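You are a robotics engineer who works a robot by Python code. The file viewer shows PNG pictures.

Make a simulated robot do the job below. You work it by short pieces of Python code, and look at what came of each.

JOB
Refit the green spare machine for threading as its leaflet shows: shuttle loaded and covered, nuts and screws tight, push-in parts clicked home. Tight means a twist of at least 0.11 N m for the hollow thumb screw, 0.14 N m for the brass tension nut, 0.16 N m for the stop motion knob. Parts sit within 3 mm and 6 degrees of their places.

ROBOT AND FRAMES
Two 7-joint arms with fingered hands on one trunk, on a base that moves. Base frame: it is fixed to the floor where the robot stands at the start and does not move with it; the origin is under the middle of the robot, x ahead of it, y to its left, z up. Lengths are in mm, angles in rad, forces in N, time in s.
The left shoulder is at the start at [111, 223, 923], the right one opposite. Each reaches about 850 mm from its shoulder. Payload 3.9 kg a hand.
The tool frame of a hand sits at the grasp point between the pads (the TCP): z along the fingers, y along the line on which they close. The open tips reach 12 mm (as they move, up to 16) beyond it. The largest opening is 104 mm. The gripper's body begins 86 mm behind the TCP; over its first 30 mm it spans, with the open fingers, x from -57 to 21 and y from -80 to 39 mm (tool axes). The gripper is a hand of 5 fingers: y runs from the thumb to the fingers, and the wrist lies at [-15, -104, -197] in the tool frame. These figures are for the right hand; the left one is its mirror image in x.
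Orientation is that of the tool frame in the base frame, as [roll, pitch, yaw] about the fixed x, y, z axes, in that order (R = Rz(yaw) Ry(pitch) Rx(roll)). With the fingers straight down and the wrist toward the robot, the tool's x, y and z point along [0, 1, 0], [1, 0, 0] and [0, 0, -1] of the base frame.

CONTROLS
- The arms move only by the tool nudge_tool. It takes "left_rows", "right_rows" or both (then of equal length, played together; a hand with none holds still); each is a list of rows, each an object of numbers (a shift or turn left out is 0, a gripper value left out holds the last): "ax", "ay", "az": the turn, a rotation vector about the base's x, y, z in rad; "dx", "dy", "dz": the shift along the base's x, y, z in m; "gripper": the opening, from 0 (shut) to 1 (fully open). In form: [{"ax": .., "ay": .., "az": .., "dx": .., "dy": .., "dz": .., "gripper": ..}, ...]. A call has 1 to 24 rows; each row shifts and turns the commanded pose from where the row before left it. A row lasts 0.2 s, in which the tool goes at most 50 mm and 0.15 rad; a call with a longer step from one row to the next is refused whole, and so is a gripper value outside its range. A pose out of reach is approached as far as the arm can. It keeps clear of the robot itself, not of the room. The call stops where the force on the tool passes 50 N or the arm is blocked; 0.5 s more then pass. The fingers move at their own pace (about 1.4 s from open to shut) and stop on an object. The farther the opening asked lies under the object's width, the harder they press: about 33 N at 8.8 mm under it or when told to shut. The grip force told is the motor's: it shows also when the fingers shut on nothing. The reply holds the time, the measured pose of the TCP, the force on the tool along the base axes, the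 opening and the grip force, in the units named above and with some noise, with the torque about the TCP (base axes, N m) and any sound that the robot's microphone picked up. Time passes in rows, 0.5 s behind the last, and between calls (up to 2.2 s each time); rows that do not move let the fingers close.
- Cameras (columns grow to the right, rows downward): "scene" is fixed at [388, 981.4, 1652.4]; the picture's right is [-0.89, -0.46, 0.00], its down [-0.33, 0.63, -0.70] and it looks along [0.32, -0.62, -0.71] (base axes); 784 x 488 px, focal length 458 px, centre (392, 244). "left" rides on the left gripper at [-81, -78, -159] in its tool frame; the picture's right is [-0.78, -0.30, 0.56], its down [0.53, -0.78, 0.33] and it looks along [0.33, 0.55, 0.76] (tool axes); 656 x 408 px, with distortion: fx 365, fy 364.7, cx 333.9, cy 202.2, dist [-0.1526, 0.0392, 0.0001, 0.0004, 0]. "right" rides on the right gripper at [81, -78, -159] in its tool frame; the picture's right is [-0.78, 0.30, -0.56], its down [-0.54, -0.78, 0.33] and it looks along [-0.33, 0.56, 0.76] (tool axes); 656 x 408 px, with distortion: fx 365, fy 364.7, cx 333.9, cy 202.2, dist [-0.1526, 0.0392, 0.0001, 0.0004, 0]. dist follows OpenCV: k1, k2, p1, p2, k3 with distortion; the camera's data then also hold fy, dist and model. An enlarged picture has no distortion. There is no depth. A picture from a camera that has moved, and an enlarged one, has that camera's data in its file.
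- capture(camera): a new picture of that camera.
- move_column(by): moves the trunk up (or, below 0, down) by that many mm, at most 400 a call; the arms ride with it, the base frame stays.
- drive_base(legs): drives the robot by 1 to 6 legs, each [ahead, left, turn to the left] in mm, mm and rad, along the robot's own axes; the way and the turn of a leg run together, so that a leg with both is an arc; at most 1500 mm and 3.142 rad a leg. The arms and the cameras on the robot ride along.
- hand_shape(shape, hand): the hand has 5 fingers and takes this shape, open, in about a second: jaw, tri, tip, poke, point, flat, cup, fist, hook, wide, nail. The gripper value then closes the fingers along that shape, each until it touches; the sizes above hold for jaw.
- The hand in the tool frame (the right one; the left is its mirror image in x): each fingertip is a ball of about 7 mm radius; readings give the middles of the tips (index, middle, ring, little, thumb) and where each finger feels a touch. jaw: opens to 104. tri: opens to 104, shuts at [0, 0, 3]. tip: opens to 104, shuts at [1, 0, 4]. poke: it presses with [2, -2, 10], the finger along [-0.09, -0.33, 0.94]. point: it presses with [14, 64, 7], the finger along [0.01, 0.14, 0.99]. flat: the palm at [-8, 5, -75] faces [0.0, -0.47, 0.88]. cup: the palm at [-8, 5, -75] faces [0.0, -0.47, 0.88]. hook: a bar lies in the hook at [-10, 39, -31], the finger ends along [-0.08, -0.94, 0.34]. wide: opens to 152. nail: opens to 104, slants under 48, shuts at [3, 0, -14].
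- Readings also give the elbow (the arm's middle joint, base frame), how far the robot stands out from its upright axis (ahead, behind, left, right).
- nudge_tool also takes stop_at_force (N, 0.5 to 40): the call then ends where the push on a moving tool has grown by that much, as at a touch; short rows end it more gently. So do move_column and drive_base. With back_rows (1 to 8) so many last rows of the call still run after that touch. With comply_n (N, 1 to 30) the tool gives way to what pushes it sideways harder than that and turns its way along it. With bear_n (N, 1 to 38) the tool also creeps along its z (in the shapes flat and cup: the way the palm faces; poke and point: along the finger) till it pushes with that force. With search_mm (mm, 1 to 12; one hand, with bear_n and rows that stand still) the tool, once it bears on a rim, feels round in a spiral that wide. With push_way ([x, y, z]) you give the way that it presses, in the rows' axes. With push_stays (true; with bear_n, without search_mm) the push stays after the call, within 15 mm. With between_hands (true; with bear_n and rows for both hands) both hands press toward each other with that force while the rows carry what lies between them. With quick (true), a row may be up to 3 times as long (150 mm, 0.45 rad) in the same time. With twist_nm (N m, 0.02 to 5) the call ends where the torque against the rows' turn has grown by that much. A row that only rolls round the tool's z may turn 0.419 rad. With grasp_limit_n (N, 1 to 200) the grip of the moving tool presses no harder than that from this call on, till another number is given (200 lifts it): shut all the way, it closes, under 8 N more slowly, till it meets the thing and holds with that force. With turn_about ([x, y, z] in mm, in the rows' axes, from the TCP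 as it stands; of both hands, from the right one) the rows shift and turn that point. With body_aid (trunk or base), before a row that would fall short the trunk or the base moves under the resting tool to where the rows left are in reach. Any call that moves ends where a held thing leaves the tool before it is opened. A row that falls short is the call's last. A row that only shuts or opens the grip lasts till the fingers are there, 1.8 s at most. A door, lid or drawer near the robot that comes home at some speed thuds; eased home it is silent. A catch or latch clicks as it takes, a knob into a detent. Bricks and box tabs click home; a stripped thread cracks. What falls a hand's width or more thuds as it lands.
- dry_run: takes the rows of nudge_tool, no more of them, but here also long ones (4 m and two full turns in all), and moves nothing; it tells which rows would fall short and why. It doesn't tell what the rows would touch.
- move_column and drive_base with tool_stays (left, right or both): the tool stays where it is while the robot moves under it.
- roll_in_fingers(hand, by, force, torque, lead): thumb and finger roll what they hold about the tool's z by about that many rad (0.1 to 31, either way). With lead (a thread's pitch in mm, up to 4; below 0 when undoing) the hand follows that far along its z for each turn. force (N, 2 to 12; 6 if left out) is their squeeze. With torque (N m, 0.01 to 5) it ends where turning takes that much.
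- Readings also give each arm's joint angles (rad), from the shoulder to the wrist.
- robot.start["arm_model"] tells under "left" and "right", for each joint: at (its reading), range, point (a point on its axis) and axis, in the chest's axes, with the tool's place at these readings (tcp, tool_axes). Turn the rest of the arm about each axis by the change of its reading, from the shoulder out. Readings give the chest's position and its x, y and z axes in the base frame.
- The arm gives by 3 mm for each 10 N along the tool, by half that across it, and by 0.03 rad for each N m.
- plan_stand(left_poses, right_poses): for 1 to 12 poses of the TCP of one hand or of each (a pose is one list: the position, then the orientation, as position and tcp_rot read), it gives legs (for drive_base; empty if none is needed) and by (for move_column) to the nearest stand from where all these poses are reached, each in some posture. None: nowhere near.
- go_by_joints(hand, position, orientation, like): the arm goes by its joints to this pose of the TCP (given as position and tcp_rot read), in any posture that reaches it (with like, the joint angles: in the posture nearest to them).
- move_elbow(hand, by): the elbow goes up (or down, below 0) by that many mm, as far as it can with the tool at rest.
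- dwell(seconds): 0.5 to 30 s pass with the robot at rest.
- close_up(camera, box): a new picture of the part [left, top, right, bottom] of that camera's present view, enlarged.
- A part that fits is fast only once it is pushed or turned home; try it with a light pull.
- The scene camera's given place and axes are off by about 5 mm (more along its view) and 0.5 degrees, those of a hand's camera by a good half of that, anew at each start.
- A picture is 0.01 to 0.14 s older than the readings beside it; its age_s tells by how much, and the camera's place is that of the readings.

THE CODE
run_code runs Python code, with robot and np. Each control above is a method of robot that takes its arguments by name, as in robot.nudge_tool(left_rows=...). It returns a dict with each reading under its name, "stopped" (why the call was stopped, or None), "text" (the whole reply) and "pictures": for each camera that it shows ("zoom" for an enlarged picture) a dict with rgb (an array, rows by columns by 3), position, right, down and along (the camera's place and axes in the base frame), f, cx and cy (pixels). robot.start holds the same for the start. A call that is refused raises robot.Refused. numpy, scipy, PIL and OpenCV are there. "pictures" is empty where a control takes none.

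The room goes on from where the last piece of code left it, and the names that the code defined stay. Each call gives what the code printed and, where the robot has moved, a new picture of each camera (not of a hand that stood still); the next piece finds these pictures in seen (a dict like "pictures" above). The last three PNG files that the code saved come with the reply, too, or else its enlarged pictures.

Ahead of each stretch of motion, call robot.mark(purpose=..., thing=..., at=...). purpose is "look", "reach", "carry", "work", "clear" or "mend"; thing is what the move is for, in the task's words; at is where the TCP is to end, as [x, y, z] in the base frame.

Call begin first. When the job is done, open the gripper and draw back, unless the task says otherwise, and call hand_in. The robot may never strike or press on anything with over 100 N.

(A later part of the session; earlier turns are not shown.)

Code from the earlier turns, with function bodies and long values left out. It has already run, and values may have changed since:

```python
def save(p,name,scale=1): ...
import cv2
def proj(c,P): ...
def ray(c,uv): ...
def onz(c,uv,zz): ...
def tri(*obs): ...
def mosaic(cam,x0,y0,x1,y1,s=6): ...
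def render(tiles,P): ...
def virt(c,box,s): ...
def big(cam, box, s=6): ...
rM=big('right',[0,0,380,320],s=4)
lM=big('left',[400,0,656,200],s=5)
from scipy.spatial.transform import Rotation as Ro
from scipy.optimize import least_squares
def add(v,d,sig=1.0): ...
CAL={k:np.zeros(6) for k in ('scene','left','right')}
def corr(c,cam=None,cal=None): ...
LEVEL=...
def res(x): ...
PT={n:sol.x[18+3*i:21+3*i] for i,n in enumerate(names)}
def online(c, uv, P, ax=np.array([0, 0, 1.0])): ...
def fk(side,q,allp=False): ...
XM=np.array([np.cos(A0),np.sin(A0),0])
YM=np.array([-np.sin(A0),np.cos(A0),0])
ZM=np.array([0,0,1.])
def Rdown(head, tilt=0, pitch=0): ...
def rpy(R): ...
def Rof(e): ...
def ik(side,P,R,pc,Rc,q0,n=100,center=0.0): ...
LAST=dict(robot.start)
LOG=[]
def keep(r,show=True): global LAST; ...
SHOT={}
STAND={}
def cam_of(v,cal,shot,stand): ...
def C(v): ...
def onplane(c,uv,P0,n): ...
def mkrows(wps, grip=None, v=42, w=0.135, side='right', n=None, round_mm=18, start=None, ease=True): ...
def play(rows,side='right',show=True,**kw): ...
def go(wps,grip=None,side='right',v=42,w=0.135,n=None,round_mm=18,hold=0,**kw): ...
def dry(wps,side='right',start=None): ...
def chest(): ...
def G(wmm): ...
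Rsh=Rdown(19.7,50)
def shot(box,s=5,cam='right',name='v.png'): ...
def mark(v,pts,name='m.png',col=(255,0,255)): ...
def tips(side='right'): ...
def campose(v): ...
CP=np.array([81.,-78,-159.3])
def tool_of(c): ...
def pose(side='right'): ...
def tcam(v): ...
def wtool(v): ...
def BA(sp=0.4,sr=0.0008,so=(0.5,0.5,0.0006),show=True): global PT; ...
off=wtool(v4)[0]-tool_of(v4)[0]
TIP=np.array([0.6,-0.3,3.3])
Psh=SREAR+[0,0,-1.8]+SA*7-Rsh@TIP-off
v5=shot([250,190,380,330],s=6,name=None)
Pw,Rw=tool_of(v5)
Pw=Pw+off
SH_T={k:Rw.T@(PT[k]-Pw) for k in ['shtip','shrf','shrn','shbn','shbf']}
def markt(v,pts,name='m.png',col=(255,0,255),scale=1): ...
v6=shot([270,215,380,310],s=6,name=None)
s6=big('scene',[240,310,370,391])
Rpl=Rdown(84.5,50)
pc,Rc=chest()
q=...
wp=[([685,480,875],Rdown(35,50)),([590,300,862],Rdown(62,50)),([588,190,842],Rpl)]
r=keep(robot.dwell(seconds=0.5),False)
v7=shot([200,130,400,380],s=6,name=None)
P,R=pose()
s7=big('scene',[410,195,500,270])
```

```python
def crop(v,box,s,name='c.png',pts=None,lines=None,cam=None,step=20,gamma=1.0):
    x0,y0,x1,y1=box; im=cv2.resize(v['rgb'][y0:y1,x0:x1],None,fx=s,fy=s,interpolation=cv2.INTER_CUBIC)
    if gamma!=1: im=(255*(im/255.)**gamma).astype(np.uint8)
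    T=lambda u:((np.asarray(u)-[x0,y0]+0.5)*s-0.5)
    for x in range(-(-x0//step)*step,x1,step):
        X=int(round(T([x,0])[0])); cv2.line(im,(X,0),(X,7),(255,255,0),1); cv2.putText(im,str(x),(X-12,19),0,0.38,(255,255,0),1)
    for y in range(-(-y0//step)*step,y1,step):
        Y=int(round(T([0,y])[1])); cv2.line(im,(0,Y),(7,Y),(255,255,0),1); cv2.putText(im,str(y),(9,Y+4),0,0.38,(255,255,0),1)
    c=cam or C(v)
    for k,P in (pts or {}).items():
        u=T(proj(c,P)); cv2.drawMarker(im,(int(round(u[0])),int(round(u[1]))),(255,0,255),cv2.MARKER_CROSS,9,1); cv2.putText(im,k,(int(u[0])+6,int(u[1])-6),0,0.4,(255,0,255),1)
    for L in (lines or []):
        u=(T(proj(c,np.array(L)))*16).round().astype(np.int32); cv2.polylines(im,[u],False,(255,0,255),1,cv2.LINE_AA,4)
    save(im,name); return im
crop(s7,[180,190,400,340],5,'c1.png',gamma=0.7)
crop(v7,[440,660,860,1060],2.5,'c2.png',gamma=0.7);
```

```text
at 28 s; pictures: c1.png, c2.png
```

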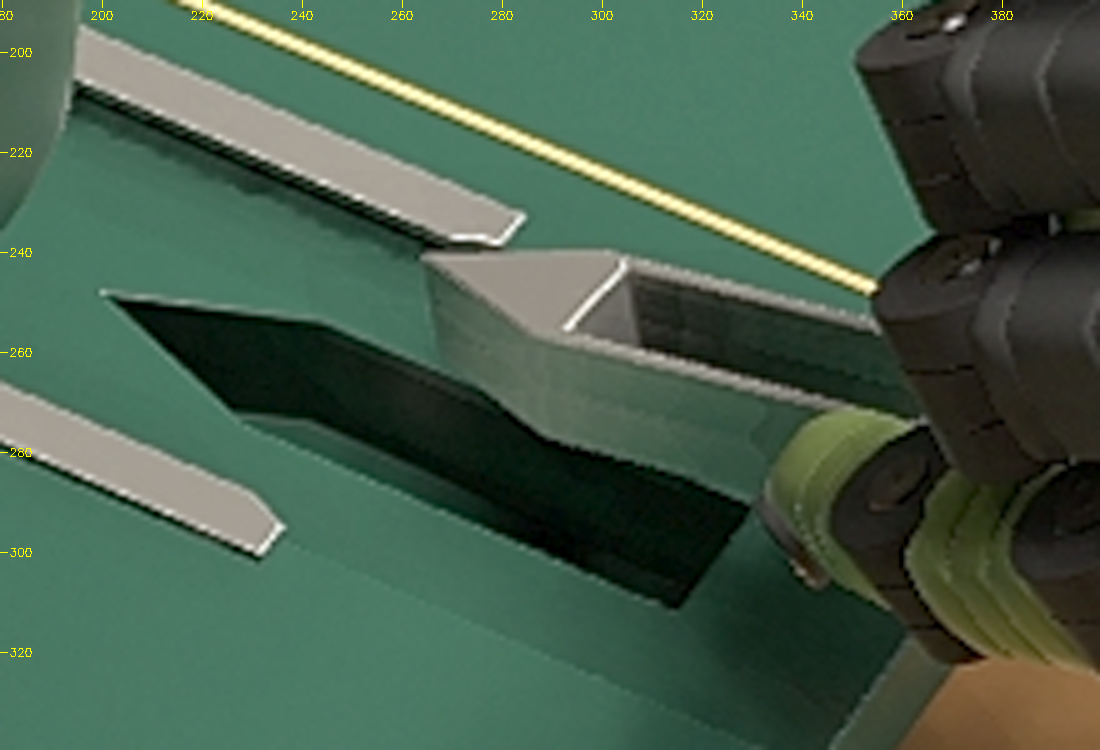

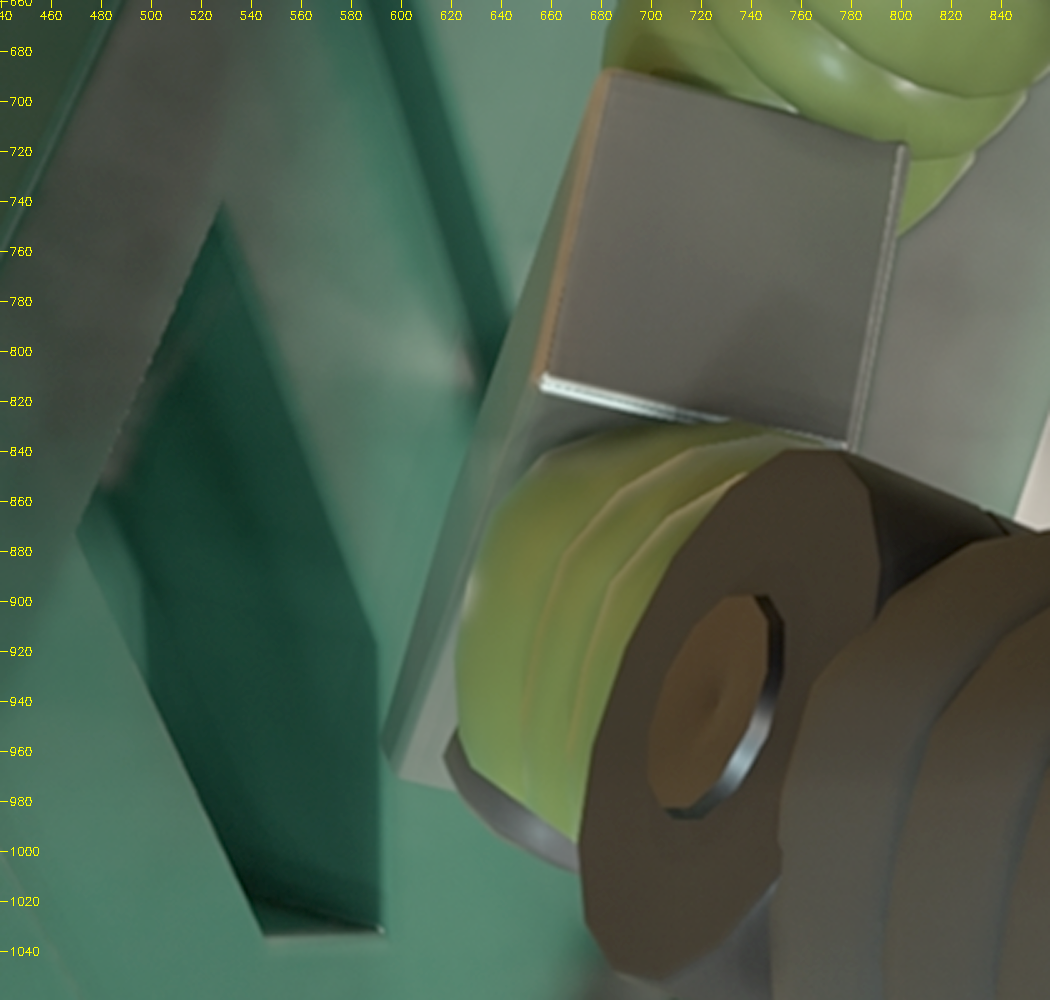

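```python
add(v7,dict(pfl=(529,740),pfr=(470,873),ptip=(593,1032),gfl=(379,1121),gbl=(624,1475),dl=(455,1538),cover=(1057,72),clt=(573,543),clb=(544,539),crt=(397,928),crb=(367,918)),sig=2)
add(rM,dict(clt=(540,708),clb=(541,713),crt=(653,787))); add(lM,dict(clt=(651,783),clb=(655,788),crt=(794,708),crb=(792,713)))
LEVEL[0]+=['clt','crt']; LEVEL[4]+=['clb','crb']
BA()
for n in ['pfl','pfr','ptip','clt','clb','crt','crb']: print(n,PT[n].round(1))
def fitpose(obs,P0,R0,prior=None):
    # obs: (camera, model point, uv, sigma)
    def f(x):
        R=Ro.from_rotvec(x[3:]).as_matrix()@R0
        r=[(proj(c,P0+x[:3]+R@np.array(m,float))-uv)/s for c,m,uv,s in obs]
        if prior is not None: r.append(x/np.array(prior))
        return np.concatenate(r)
    s=least_squares(f,np.zeros(6),x_scale=[1,1,1,.02,.02,.02]); print('res',s.fun.round(1))
    return P0+s.x[:3],Ro.from_rotvec(s.x[3:]).as_matrix()@R0
RM=np.stack([XM,YM,ZM],1)
c7=C(v7); cs=C(s7)
Ps,Rs=fitpose([(c7,(0,6,-11),(683,687),2),(c7,(0,6,0),(802,717),2),(c7,(0,-6,0),(780,839),2),(c7,(0,-6,-11),(656,814),2),(c7,(40,-6,-11),(598,971),3),(cs,(54,0,0),(263.5,240.5),1),(cs,(39.5,-6,0),(302,239.5),1.5),(cs,(39.5,6,0),(287,256),1.5),(cs,(39.5,6,-11),(289,277),1.5)],np.array([583,188,842.]),RM)
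print(Ps.round(1),Ro.from_matrix(RM.T@Rs).as_euler('xyz',degrees=True).round(1))
Pw,Rw=wtool(v7); print('tool',Pw.round(1),'pinch in shuttle',(Rs.T@(Pw+Rw@np.array([4.5,0,3.6])-Ps)).round(1),(Rs.T@(Pw+Rw@TIP-Ps)).round(1)); print(LAST['right_fingertips'],LAST.get('right_touch'))
```

```text
scene [ 5.562   0.7038  5.7374 -0.0096 -0.0091  0.0025]
left [-2.398  -2.2089 -7.0248 -0.0039 -0.0061  0.0007]
right [-1.6704  1.0937 -2.2331 -0.0013  0.0026 -0.0011]
 shot l1 [ 0.2044 -0.1087  0.1427  0.0002  0.0002 -0.0001]
 shot left0 [-0.2676  0.0565 -0.2122 -0.0003 -0.0003  0.0002]
 shot r1 [ 0.0132 -0.1273 -0.3393  0.0003 -0.0004 -0.0001]
 shot r2 [ 0.554  -0.338  -0.0202  0.0002  0.0008 -0.0001]
 shot r5 [-0.3365  0.5275  0.0475 -0.0004 -0.0003 -0.    ]
 shot r8 [-0.3886 -0.0165  0.1348 -0.     -0.0003  0.0002]
 shot right0 [-0.0933  0.031   0.1284 -0.0001  0.0001  0.    ]
 stand 0 [-0.1012  0.2746  0.0001]
 stand 1 [ 0.0501 -0.0006  0.0001]
 stand 2 [ 0.1096 -0.2272 -0.0003]
rms 0.54 worst [('scene0', 'hbl', [0.1, -2.6]), ('left0', 'hfr', [-2.5, -0.2]), ('left0', 'hfl', [-1.1, -2.0]), ('right0', 'crt', [-1.7, -0.6])]
pfl [601.1 193.7 809.1]
pfr [600.  179.4 808.9]
ptip [658.4 181.  808.9]
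clt [585.1 208.4 812. ]
clb [584.9 208.  809. ]
crt [580.8 167.8 812. ]
crb [581.5 168.3 808.9]
res [-0.4  0.   1.4 -0.1  0.3  1.1 -1.3 -1.5  1.1  2.2 -0.3  1.4 -1.5 -0.4 -0.4  1.9  1.9 -0.1]
[579.8 189.  840.7] [-8.5 15.4 -2.2]
tool [588.3 187.9 843.5] pinch in shuttle [ 9.   0.2 -0.6] [10.3 -0.6  3. ]
[[9.0, 9.5, 5.3], [-8.5, -1.6, -59.4], [-25.8, -3.8, -65.5], [-36.4, -5.7, -70.9], [5.2, -11.0, 3.1]] [[8.9, 6.3, 3.8], None, None, None, [5.6, -5.9, 3.5]]
at 28 s; pictures: none, as the robot has not moved
```

```python
PK=(PT['pfl']+PT['pfr'])/2; PK[2]=808.95
def tool_for(Ps,Rs,Pd,Rd,v):
    # nominal tool pose that takes the held part from (Ps,Rs) to (Pd,Rd), by the view v
    Pw,Rw=wtool(v); Pn,Rn=tool_of(v); D=Rd@Rs.T
    return Pd+D@(Pw-Ps)+(Pn-Pw),D@Rn
Rd=RM@Ro.from_euler('xyz',[-3,9,-0.7],degrees=True).as_matrix()
Pd=PK+XM*2.5+ZM*21
Pt,Rt=tool_for(Ps,Rs,Pd,Rd,v7); print(Pt)
r=go([(Pt,Rt)],n=3,grasp_limit_n=9); print(r['right_fingertips'],r.get('right_touch'))
v8=shot([230,190,380,345],s=6,name=None); s8=big('scene',[410,195,500,270])
SHL=[[(0,6,0),(40,6,0),(54,0,0),(40,-6,0),(0,-6,0),(0,6,0),(0,6,-11),(40,6,-11),(54,0,-11),(40,-6,-11),(0,-6,-11),(0,6,-11)],[(0,-6,0),(0,-6,-11)]]
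L=[[Pd+Rd@np.array(p,float) for p in l] for l in SHL]
crop(s8,[160,200,380,350],5,'c1.png',gamma=0.7,lines=L)
crop(v8,[250,250,750,800],2,'c2.png',gamma=0.7,lines=L,pts={k:PT[k] for k in ['pfl','pfr','ptip','clt','crt','gfl']});
```

```text
[611.0613111  185.44544363 834.15544185]
t 29.7 P [612.8, 185.3, 832.9] rot [2.977, 0.989, 2.914] F [0.1, 0.1, 0.3] T [0.03, 0.0, -0.02] w 8.1 g 8.6 | stop: None | ["right joints allow a turn about the tool's z of: [2.967, -2.618]"]
  err [ 0.6 -0.6 -1.1] [-0.001 -0.002 -0.   ] q [2.082, 1.911, -2.531, 1.696, -0.258, 0.688, 0.124] elb [187.9, 126.9, 1090.9]
[[0.7, 9.6, 4.0], [-8.5, -1.6, -59.4], [-25.8, -3.8, -65.5], [-36.4, -5.7, -70.9], [1.7, -10.6, 3.0]] [[1.2, 6.0, 4.0], None, None, None, [2.5, -5.9, 3.3]]
at 30 s; pictures: scene, right, c1.png, c2.png
```

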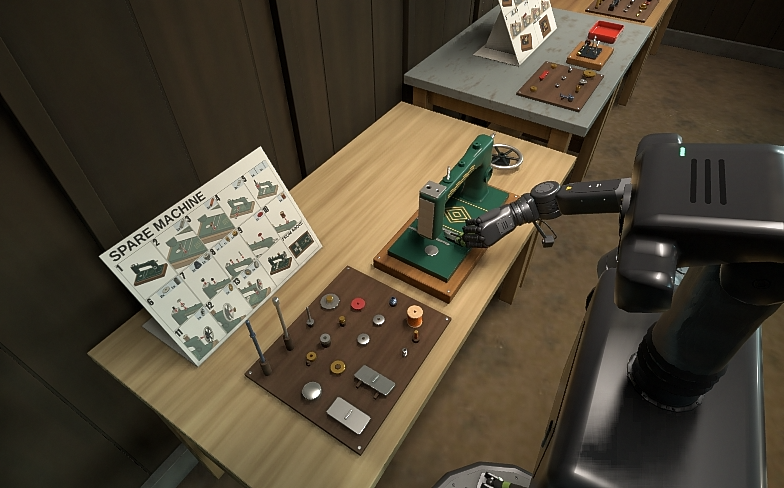

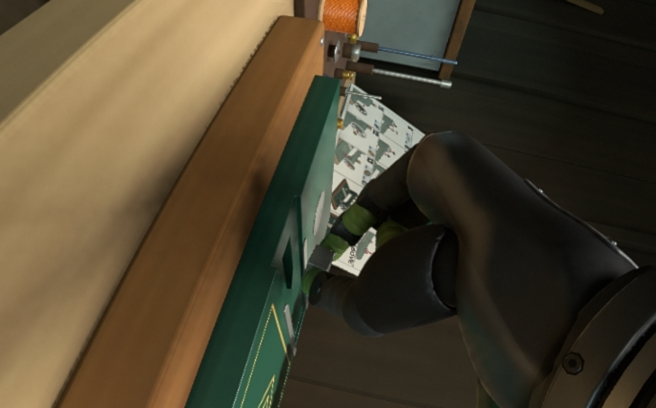

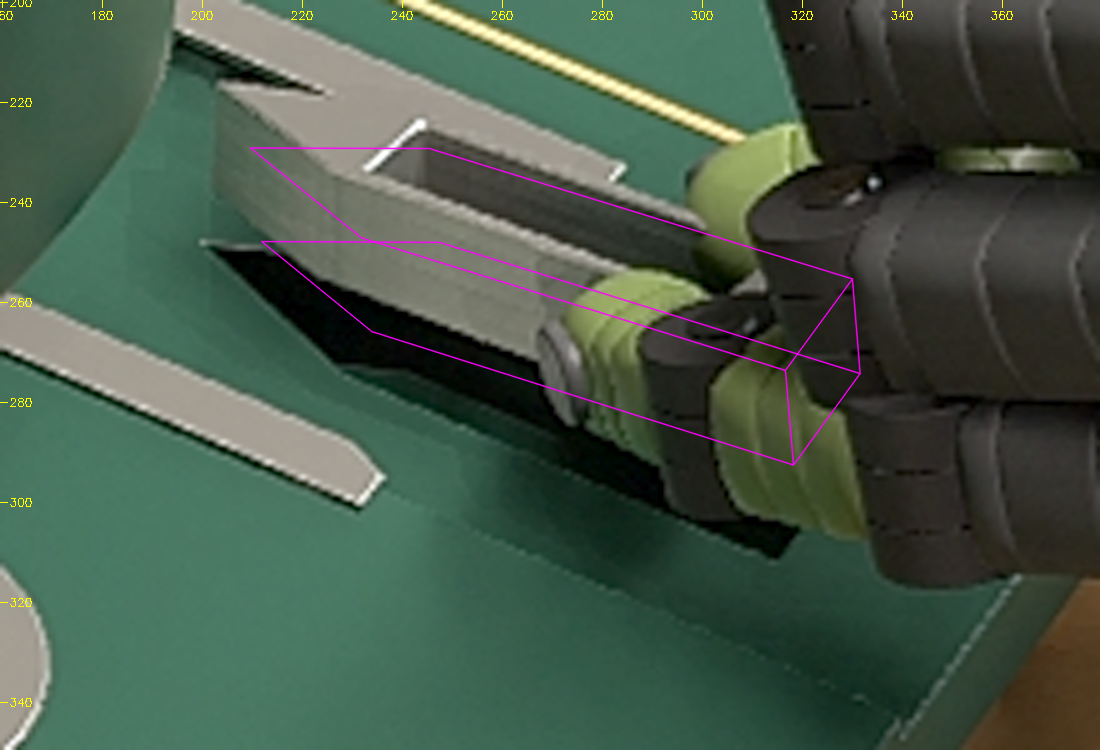

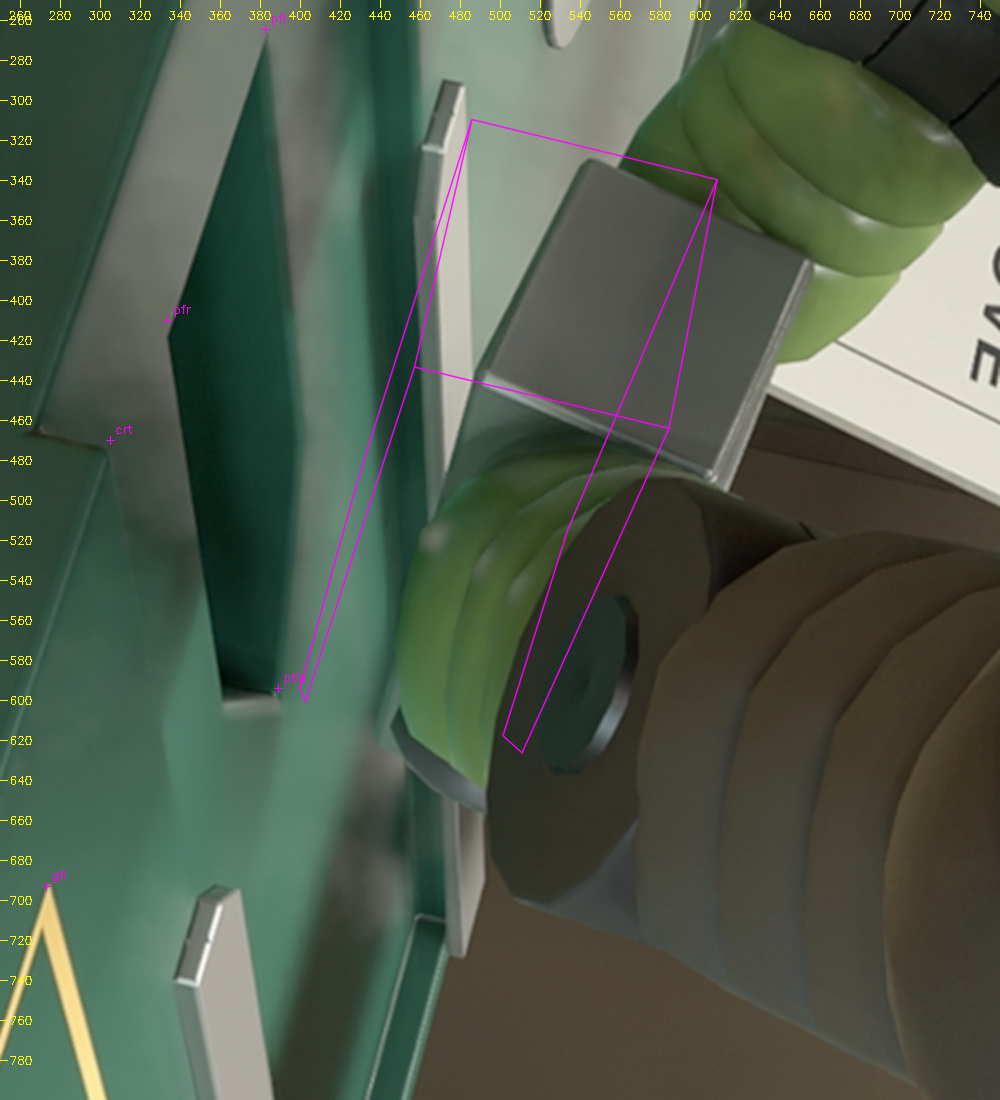

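```python
def locate(v,d,sp=0.8,sr=0.001,sig=1.5):
    def f(x):
        c=cam_of(v,CAL,x,STAND.get(v.get('stand')))
        return np.concatenate([(proj(c,PT[k])-np.array(uv))/sig for k,uv in d.items()]+[x/np.array([sp]*3+[sr]*3)])
    s=least_squares(f,np.zeros(6),x_scale=[1,1,1,.002,.002,.002]); SHOT[v['shot']]=s.x; print('shot',s.x.round(4),'res px',(s.fun[:-6]*sig).round(1))
locate(v8,dict(pfr=(334,418),ptip=(389,600),crt=(304,475),gfl=(273,695)))
c7=C(v8); cs=C(s8)
Ps,Rs=fitpose([(c7,(0,6,-11),(544,329),2),(c7,(0,6,0),(657,378),2),(c7,(0,-6,0),(609,490),2),(c7,(0,-6,-11),(490,439),2),(cs,(54,0,0),(203,216),0.7),(cs,(54,0,-11),(202,237),1.5),(cs,(39.5,6,0),(226,233),1.5),(cs,(39.5,6,-11),(225,255),1.5)],Pd,RM)
print((RM.T@(Ps-PK)).round(1),Ro.from_matrix(RM.T@Rs).as_euler('xyz',degrees=True).round(1))
Pw,Rw=wtool(v8); print('pinch in shuttle',(Rs.T@(Pw+Rw@np.array([1.2,0,3.6])-Ps)).round(1))
print('pocket tip',RM.T@(PT['ptip']-PK),RM.T@(PT['pfl']-PK))
L=[[Ps+Rs@np.array(p,float) for p in l] for l in SHL]
crop(s8,[160,200,380,350],4,'c1.png',gamma=0.7,lines=L);
```

```text
shot [ 0.1406 -0.4454 -0.7832  0.0009 -0.0002  0.0001] res px [-0.6 -2.5 -0.5 -2.   1.   0.8 -0.1  2.7]
res [-0.1 -0.3 -0.  -0.2 -0.4  0.3  0.5  0.1  0.2 -0.   0.1  0.3 -0.2 -0.1 -0.3 -0.3]
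[ 6.3  0.1 24.5] [ 8.7  7.4 -1.8]
pinch in shuttle [ 6.8 -0.9 -2.3]
pocket tip [58.1330647   0.03725636 -0.03978915] [-0.11614283  7.16638041  0.11652425]
at 30 s; pictures: c1.png
```

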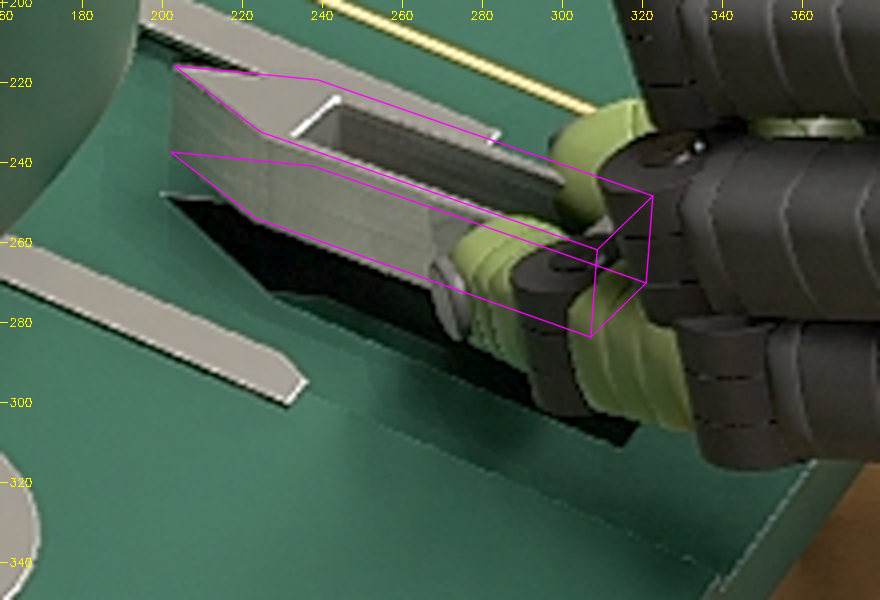

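```python
Rd=RM@Ro.from_euler('xyz',[0,6.5,0],degrees=True).as_matrix()
Pa,Ra=tool_for(Ps,Rs,PK+XM*2.7+ZM*20.5,Rd,v8); Pb=Pa-ZM*13
rows=mkrows([(Pa,Ra)],n=2)+[{}]+mkrows([(Pb,Ra)],n=5,start=(Pa,Ra),ease=False)
r=play(rows,stop_at_force=3); print(r['right_fingertips'],r.get('right_touch'),(pose()[0]-Pb).round(1))
v9=shot([230,190,380,345],s=6,name=None); s9=big('scene',[410,195,500,270])
crop(s9,[160,200,380,350],4,'c1.png',gamma=0.7)
crop(v9,[300,200,800,750],1.6,'c2.png',gamma=0.7,pts={k:PT[k] for k in ['pfl','pfr','ptip','clt','crt','gfl']});
```

```text
t 31.8 P [608.5, 186.0, 819.6] rot [-3.029, 0.998, -3.087] F [0.8, 0.0, 1.5] T [0.03, -0.05, -0.02] w 8.2 g 8.9 | stop: stopped in row 8 (right hand): the force on the tool changed by as much as was asked; the commanded pose now lies on the row's line, as far along as the tool got | ["right joints allow a turn about the tool's z of: [3.142, -2.269]", "stopped in row 8 (right hand): the force on the tool changed by as much as was asked; the commanded pose now lies on the row's line, as far along as the tool got"]
[[0.7, 9.6, 4.0], [-8.5, -1.6, -59.4], [-25.8, -3.8, -65.5], [-36.4, -5.7, -70.9], [-0.3, -12.7, 2.1]] [[0.9, 7.0, 3.7], None, None, None, [0.0, -6.6, 2.8]] [ 0.2 -0.3  4.3]
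at 32 s; pictures: scene, right, c1.png, c2.png
```

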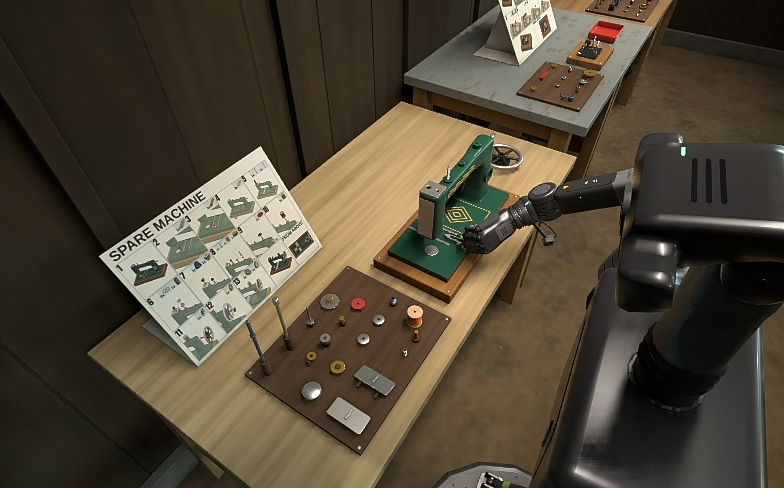

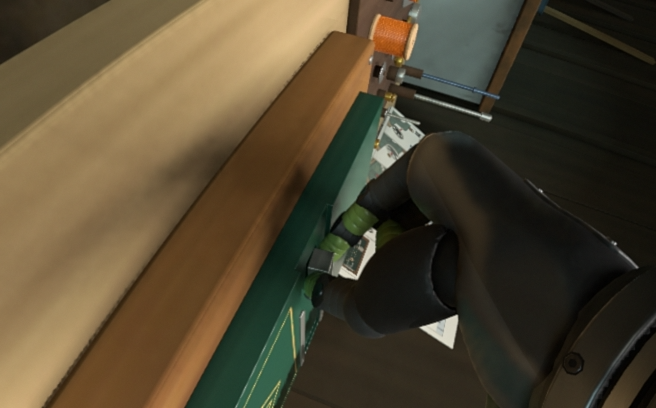

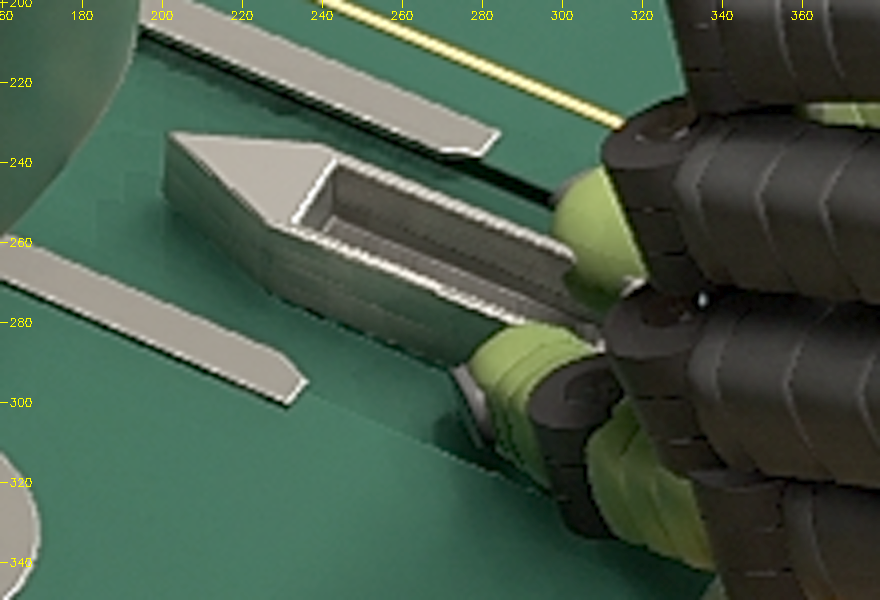

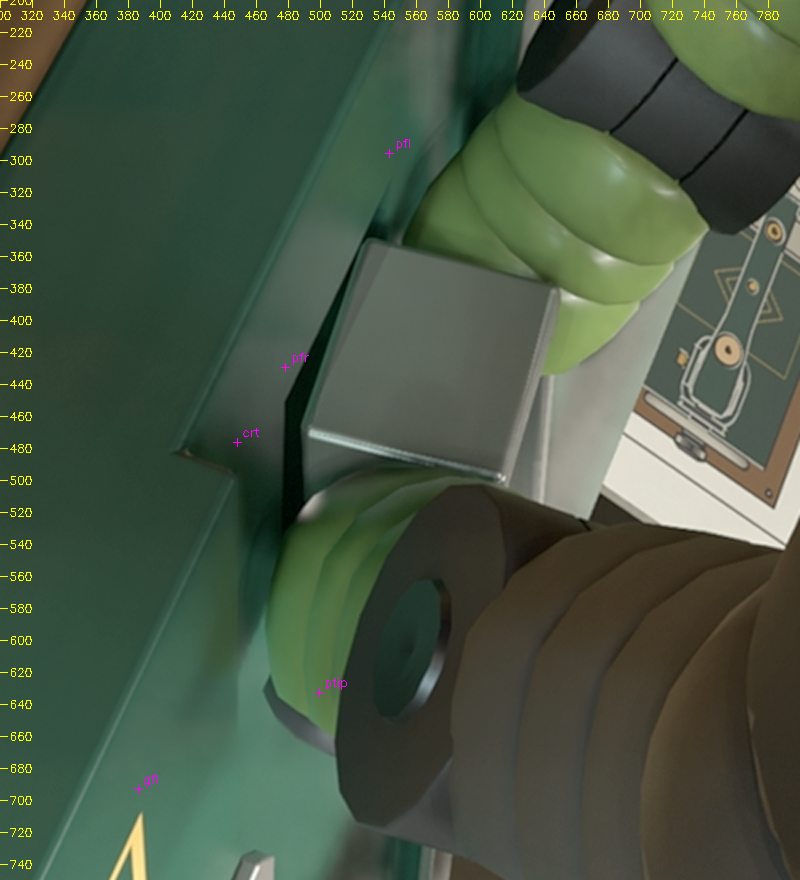

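```python
locate(v9,dict(pfr=(478,450),crt=(446,496),gfl=(388,712),crb=(411,481)),sp=1.2)
c7=C(v9); cs=C(s9)
Ps,Rs=fitpose([(c7,(0,6,-11),(530,348),2),(c7,(0,6,0),(650,380),2),(c7,(0,-6,0),(616,501),2),(c7,(0,-6,-11),(490,471),2),(cs,(54,0,0),(201.5,232.5),0.7),(cs,(39.5,6,0),(225,255),1.5),(cs,(39.5,-6,0),(240,235),1.5)],Pd,RM)
print((RM.T@(Ps-PK)).round(1),Ro.from_matrix(RM.T@Rs).as_euler('xyz',degrees=True).round(1))
for p in [(0,6,-11),(0,-6,-11),(40,6,-11),(40,-6,-11),(54,0,-11),(54,0,0)]: print(p,(RM.T@(Ps+Rs@np.array(p,float)-PK)).round(1))
Pw,Rw=wtool(v9)
for k in (0,4): print((RM.T@(Pw+Rw@np.array(LAST['right_fingertips'][k])-PK)).round(1))
for uv in [(226,273.5),(243,253.5)]: print(RM.T@(onz(C(s7),uv,PK[2])-PK))
```

```text
shot [ 0.1111 -1.6524 -0.7947  0.0003 -0.0001  0.0002] res px [-0.4 -1.9  1.6  1.1 -2.1  0.6  0.8 -0.2]
res [ 0.4  1.4 -0.4 -0.3 -0.9 -0.3  1.  -0.6  0.2  0.2  1.   0.  -0.9  0.3]
[ 3.5  0.5 11.4] [-6.  -2.   3.5]
(0, 6, -11) [ 3.6  5.3 -0.1]
(0, -6, -11) [ 4.3 -6.6  1.1]
(40, 6, -11) [43.5  7.8  1.3]
(40, -6, -11) [44.2 -4.2  2.6]
(54, 0, -11) [57.8  2.7  2.4]
(54, 0, 0) [57.3  3.8 13.4]
[8.8 9.2 8. ]
[  9.  -13.   11.2]
[42.36106158  7.54921824  0.        ]
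[41.93543827 -6.94446739  0.        ]
at 32 s; pictures: none, as the robot has not moved
```

```python
def rotm(ax,deg): return Ro.from_rotvec(np.array(ax)*np.radians(deg)).as_matrix()
P,R=pose(); pin=P+R@TIP
R1=rotm(ZM,-1.5)@rotm(XM,2)@R; p1=pin-XM*2.0-YM*0.3+ZM*0.5
R2=rotm(YM,7)@R1; p2=p1+XM*0.5-ZM*1.5
rows=mkrows([(p1-R1@TIP,R1)],n=1)+[{}]+mkrows([(p2-R2@TIP,R2)],n=3,start=(p1-R1@TIP,R1),ease=False)
r=play(rows); print(r['right_fingertips'],r.get('right_touch'),(pose()[0]-(p2-R2@TIP)).round(1))
v9=shot([230,190,380,345],s=6,name=None); s9=big('scene',[410,195,500,270])
crop(s9,[160,200,380,350],4,'c1.png',gamma=0.7)
crop(v9,[300,200,800,750],1.6,'c2.png',gamma=0.7,pts={k:PT[k] for k in ['pfl','pfr','ptip','clt','crt','gfl']});
```

```text
t 33.3 P [608.3, 186.6, 821.2] rot [-3.099, 0.883, 3.114] F [0.0, 0.9, 2.5] T [0.07, -0.06, 0.01] w 8.3 g 9.5 | stop: None | ["right joints allow a turn about the tool's z of: [2.793, -2.618]"]
[[0.7, 9.6, 4.0], [-8.5, -1.6, -59.4], [-25.8, -3.8, -65.5], [-36.4, -5.7, -70.9], [-0.3, -12.7, 2.1]] [[0.9, 6.3, 5.1], None, None, None, [-0.2, -6.8, 3.4]] [-0.2  2.1  0.1]
at 33 s; pictures: scene, right, c1.png, c2.png
```

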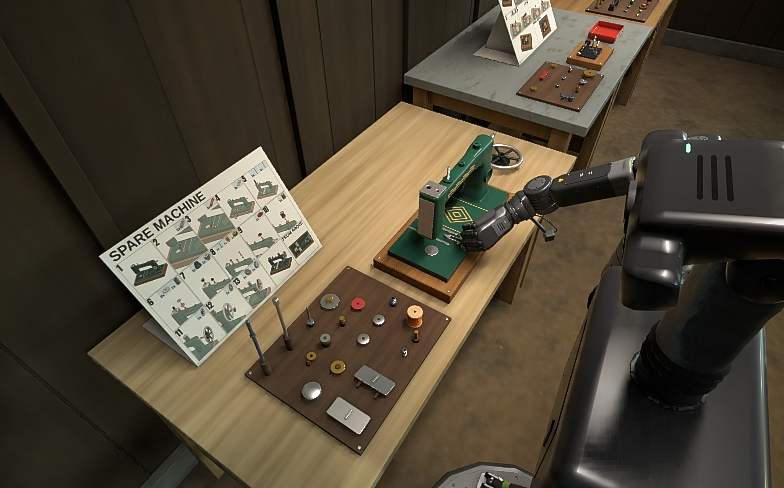

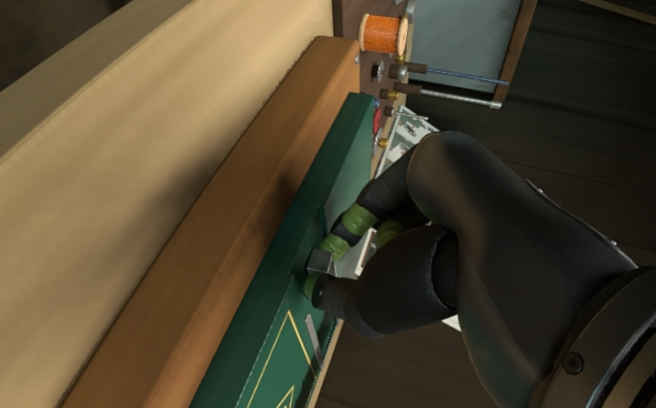

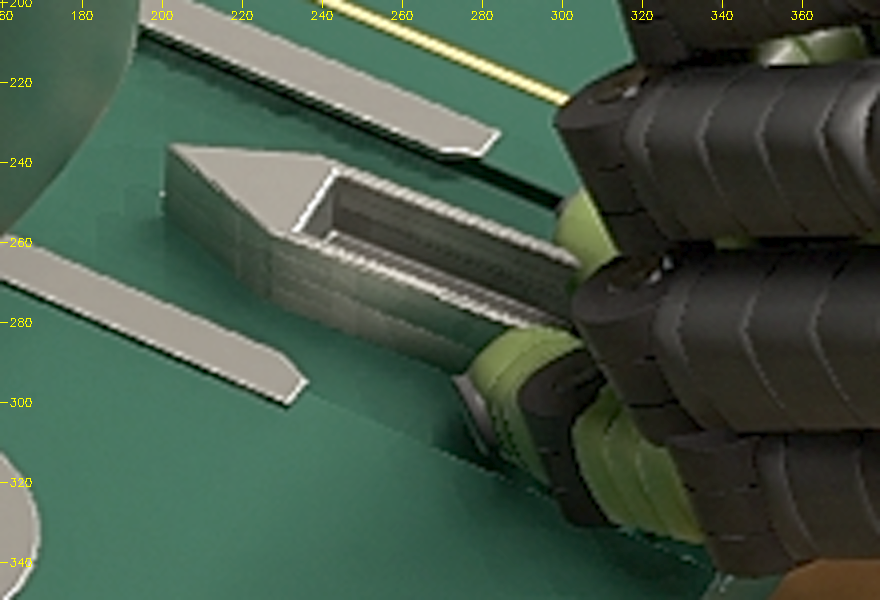

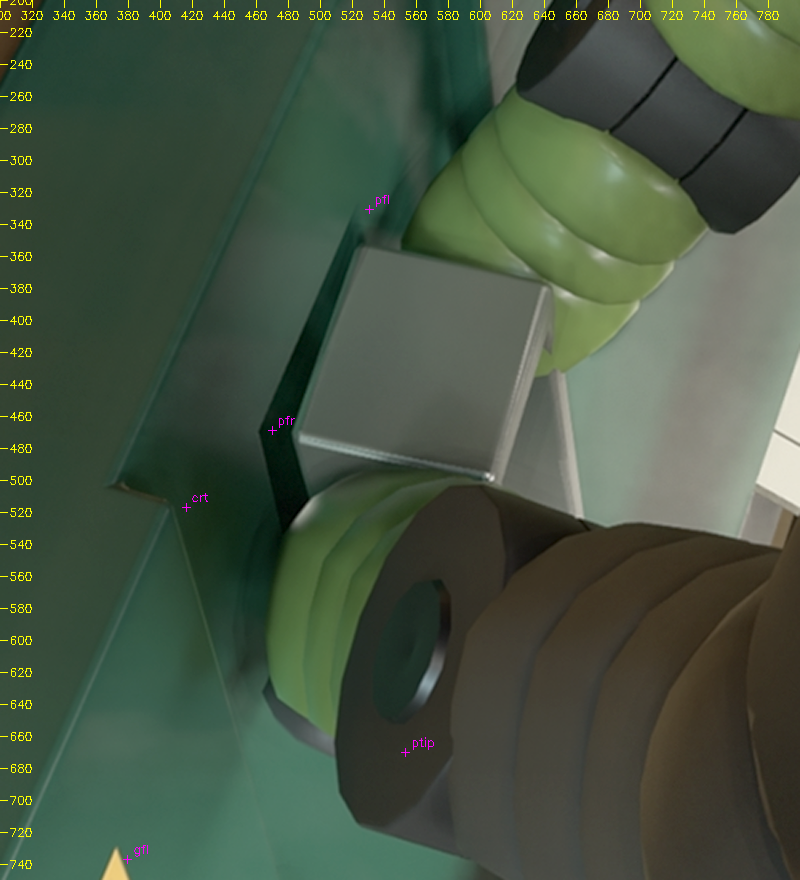

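```python
locate(v9,dict(pfr=(462,468),crt=(406,514),gfl=(373,729),crb=(367,503)),sp=1.2)
c7=C(v9); cs=C(s9)
Ps,Rs=fitpose([(c7,(0,6,-11),(525,353),2),(c7,(0,6,0),(645,378),2),(c7,(0,-6,0),(609,500),2),(c7,(0,-6,-11),(485,474),2),(cs,(54,0,0),(202,235.5),0.7),(cs,(39.5,6,0),(227,258),1.5),(cs,(39.5,-6,0),(241,238.5),1.5),(cs,(39.5,6,-11),(227,276),1.5),(cs,(54,0,-11),(201,254),1.5)],Pd,RM)
print((RM.T@(Ps-PK)).round(1),Ro.from_matrix(RM.T@Rs).as_euler('xyz',degrees=True).round(1))
for p in [(0,6,-11),(0,-6,-11),(40,6,-11),(40,-6,-11),(54,0,-11),(54,0,0)]: print(p,(RM.T@(Ps+Rs@np.array(p,float)-PK)).round(1))
for uv in [(227,276),(201,254),(273,293.5)]: print(RM.T@(onz(cs,uv,PK[2])-PK))
for uv in [(525,353),(485,474)]: print(RM.T@(onz(c7,uv,PK[2]+0.3)-PK))
for lg in LOG[-6:]: print(lg['clock'],lg['right_position'],lg['chest position'],lg['robot x, y, heading'],lg['left_position'])
```

```text
shot [ 0.9923 -0.1975 -1.948  -0.     -0.0001  0.0003] res px [-1.6 -1.3 -0.2  0.1 -2.8  2.8  4.6 -1.9]
res [ 0.6  0.5 -0.9  0.  -0.7 -0.1  1.  -0.3  0.6  1.   0.5 -0.4 -1.   0.  -0.5 -1.   0.1 -0.5]
[ 2.5  1.  12.2] [-3.8 -0.3  3.9]
(0, 6, -11) [2.2 6.2 0.8]
(0, -6, -11) [ 3.  -5.7  1.6]
(40, 6, -11) [42.1  8.9  1. ]
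(40, -6, -11) [42.9 -3.   1.8]
(54, 0, -11) [56.5  3.9  1.4]
(54, 0, 0) [56.4  4.6 12.4]
[41.29684209  8.62987641  0.        ]
[56.92404066  3.03031311  0.        ]
[20.04847525  7.24990793  0.        ]
[3.33693317 6.90498763 0.3       ]
[ 6.80480504 -4.0508428   0.3       ]
23.4 [743.8, 660.1, 868.2] [228.3, 664.9, 1154.1] [242.5, 664.2, -0.003] [601.0, 1056.9, 1186.1]
27.3 [588.4, 187.9, 842.5] [226.1, 663.3, 1156.8] [242.5, 664.2, -0.003] [598.3, 1055.9, 1186.1]
27.8 [588.6, 187.9, 843.0] [226.1, 663.1, 1156.8] [242.5, 664.2, -0.003] [598.4, 1055.7, 1186.2]
29.7 [612.8, 185.3, 832.9] [228.0, 661.0, 1150.7] [242.5, 664.2, -0.003] [598.6, 1055.8, 1186.2]
31.8 [608.5, 186.0, 819.6] [227.0, 661.9, 1152.1] [242.5, 664.2, -0.003] [598.3, 1055.8, 1186.3]
33.3 [608.3, 186.6, 821.2] [225.0, 662.3, 1155.4] [242.5, 664.2, -0.003] [598.3, 1055.1, 1185.4]
at 33 s; pictures: none, as the robot has not moved
```

```python
P,R=pose(); pin=P+R@TIP
R1=rotm(ZM,-3.4)@rotm(XM,1.5)@R; p1=pin-XM*0.5-YM*1.0+ZM*2.0
r=play(mkrows([(P+ZM*2,R)],n=1)+mkrows([(p1-R1@TIP,R1)],n=2,start=(P+ZM*2,R))+[{}]); print((pose()[0]-(p1-R1@TIP)).round(1))
v9=shot([230,190,380,345],s=6,name=None); s9=big('scene',[410,195,500,270])
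crop(s9,[160,200,380,350],4,'c1.png',gamma=0.7)
crop(v9,[300,200,800,750],1.6,'c2.png',gamma=0.7,pts={k:PT[k] for k in ['pfl','pfr','ptip','clt','crt','gfl']});
```

```text
t 34.1 P [607.2, 185.3, 820.6] rot [3.136, 0.883, 3.014] F [0.4, -0.3, 0.0] T [0.0, 0.02, 0.03] w 8.1 g 8.9 | stop: None | ["right joints allow a turn about the tool's z of: [2.793, -2.618]"]
[-1.  -0.6 -1.2]
at 34 s; pictures: scene, right, c1.png, c2.png
```

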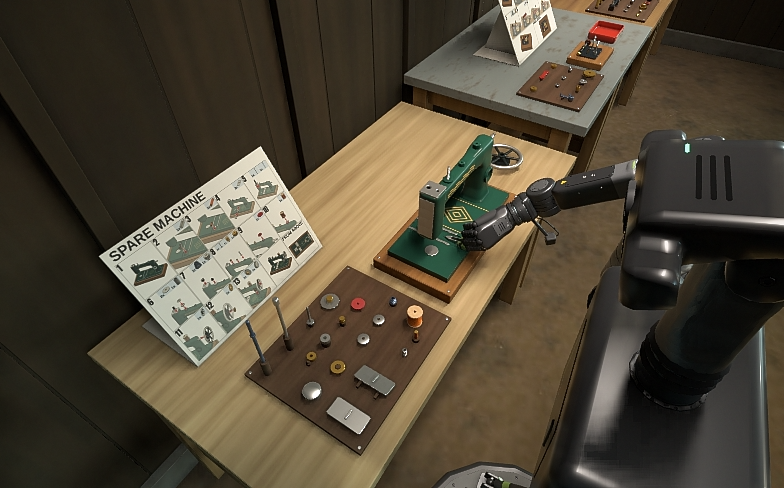

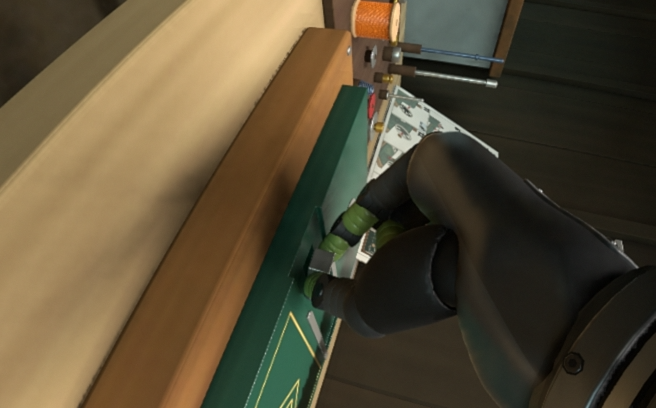

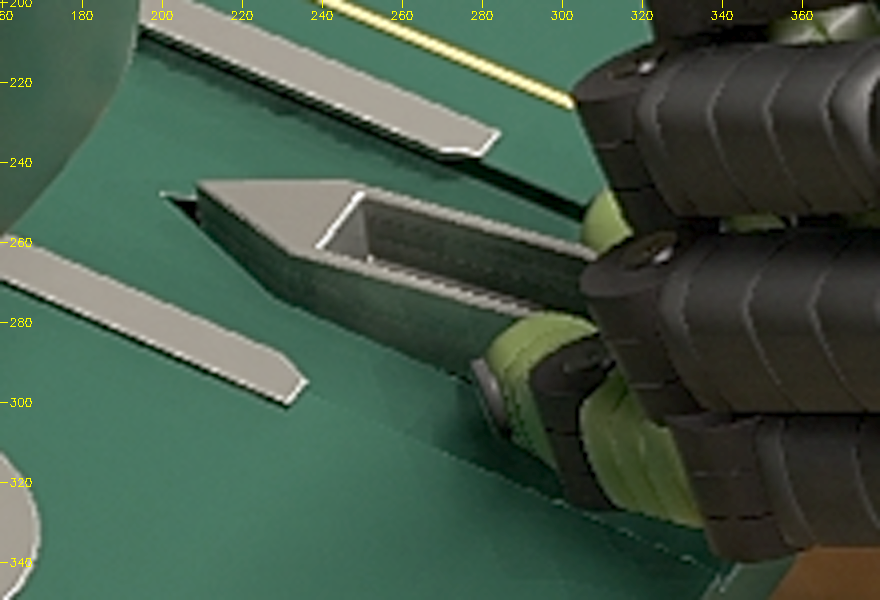

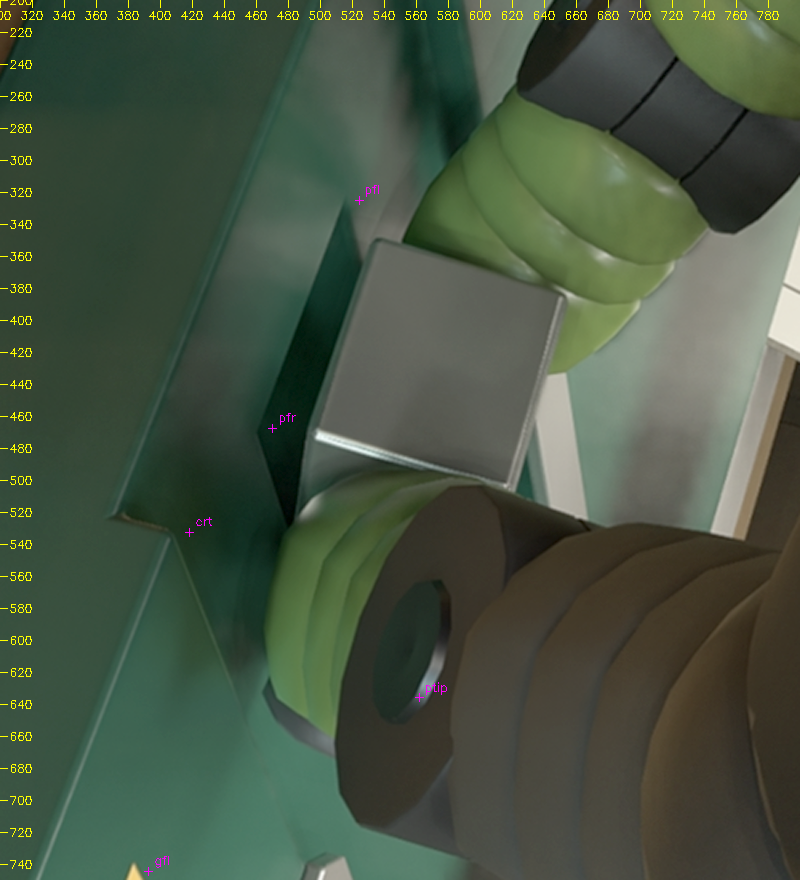

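```python
locate(v9,dict(pfr=(461,469),pfl=(516,325),crt=(408,534),gfl=(384,741),crb=(368,523)),sp=1.2)
c7=C(v9); cs=C(s9)
Ps,Rs=fitpose([(c7,(0,6,-11),(534,349),2),(c7,(0,6,0),(655,386),2),(c7,(0,-6,0),(621,505),2),(c7,(0,-6,-11),(496,471),2),(cs,(54,0,0),(208.5,245),0.7),(cs,(39.5,6,0),(232,262),1.5),(cs,(39.5,-6,0),(247,244),1.5)],Pd,RM)
print((RM.T@(Ps-PK)).round(1),Ro.from_matrix(RM.T@Rs).as_euler('xyz',degrees=True).round(1))
for p in [(0,6,-11),(0,-6,-11),(40,6,-11),(40,-6,-11),(54,0,-11),(54,0,0)]: print(p,(RM.T@(Ps+Rs@np.array(p,float)-PK)).round(1))
```

```text
shot [ 0.9431 -0.2697 -0.7105 -0.0002 -0.0002  0.0001] res px [-0.8 -0.8 -1.4  1.1 -0.7 -0.9 -2.1  3.1  4.7 -2.5]
res [ 0.8  0.6 -0.7 -1.  -0.8  0.6  0.7 -0.1  0.6 -0.2  0.   0.1 -1.   0.3]
[ 2.2 -0.  13.7] [-2.6 10.8 -0.4]
(0, 6, -11) [0.1 5.5 2.7]
(0, -6, -11) [ 0.2 -6.5  3.2]
(40, 6, -11) [39.4  5.2 -4.9]
(40, -6, -11) [39.4 -6.8 -4.3]
(54, 0, -11) [53.2 -0.9 -7.2]
(54, 0, 0) [55.2 -0.4  3.6]
at 34 s; pictures: none, as the robot has not moved
```

```python
def step(d,a=(0,0,0),n=1,g=None):
    d=np.array(d,float)/n/1000; a=np.array(a,float)/n
    row=dict(dx=float(d[0]),dy=float(d[1]),dz=float(d[2]),ax=float(a[0]),ay=float(a[1]),az=float(a[2]))
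    if g is not None: row['gripper']=float(g)
    return [dict(row) for i in range(n)]
r=play(step(XM*1.7+YM*0.3-ZM*1)+step(-ZM*3,n=2)+[{}])
robot.mark(purpose='clear',thing='shuttle',at=[600,186,835])
r=play([{'gripper':G(20)}]+step(ZM*14-XM*6,n=2))
v9=shot([230,190,380,345],s=6,name=None); s9=big('scene',[410,195,500,270])
crop(s9,[160,200,380,350],4,'c1.png',gamma=0.7)
crop(v9,[150,200,650,750],1.6,'c2.png',gamma=0.7);
```

```text
t 35.2 P [609.4, 186.6, 818.6] rot [3.137, 0.887, 3.017] F [-1.2, -0.5, 7.2] T [0.02, 0.01, 0.01] w 7.7 g 8.7 | stop: None | ["right joints allow a turn about the tool's z of: [2.793, -2.618]"]
t 38.0 P [602.7, 186.9, 830.7] rot [3.138, 0.883, 3.015] F [0.1, 0.0, -0.4] T [-0.01, 0.01, -0.01] w 17.9 g 0.1 | stop: None | ["right joints allow a turn about the tool's z of: [2.793, -2.618]"]
at 38 s; pictures: scene, right, c1.png, c2.png
```

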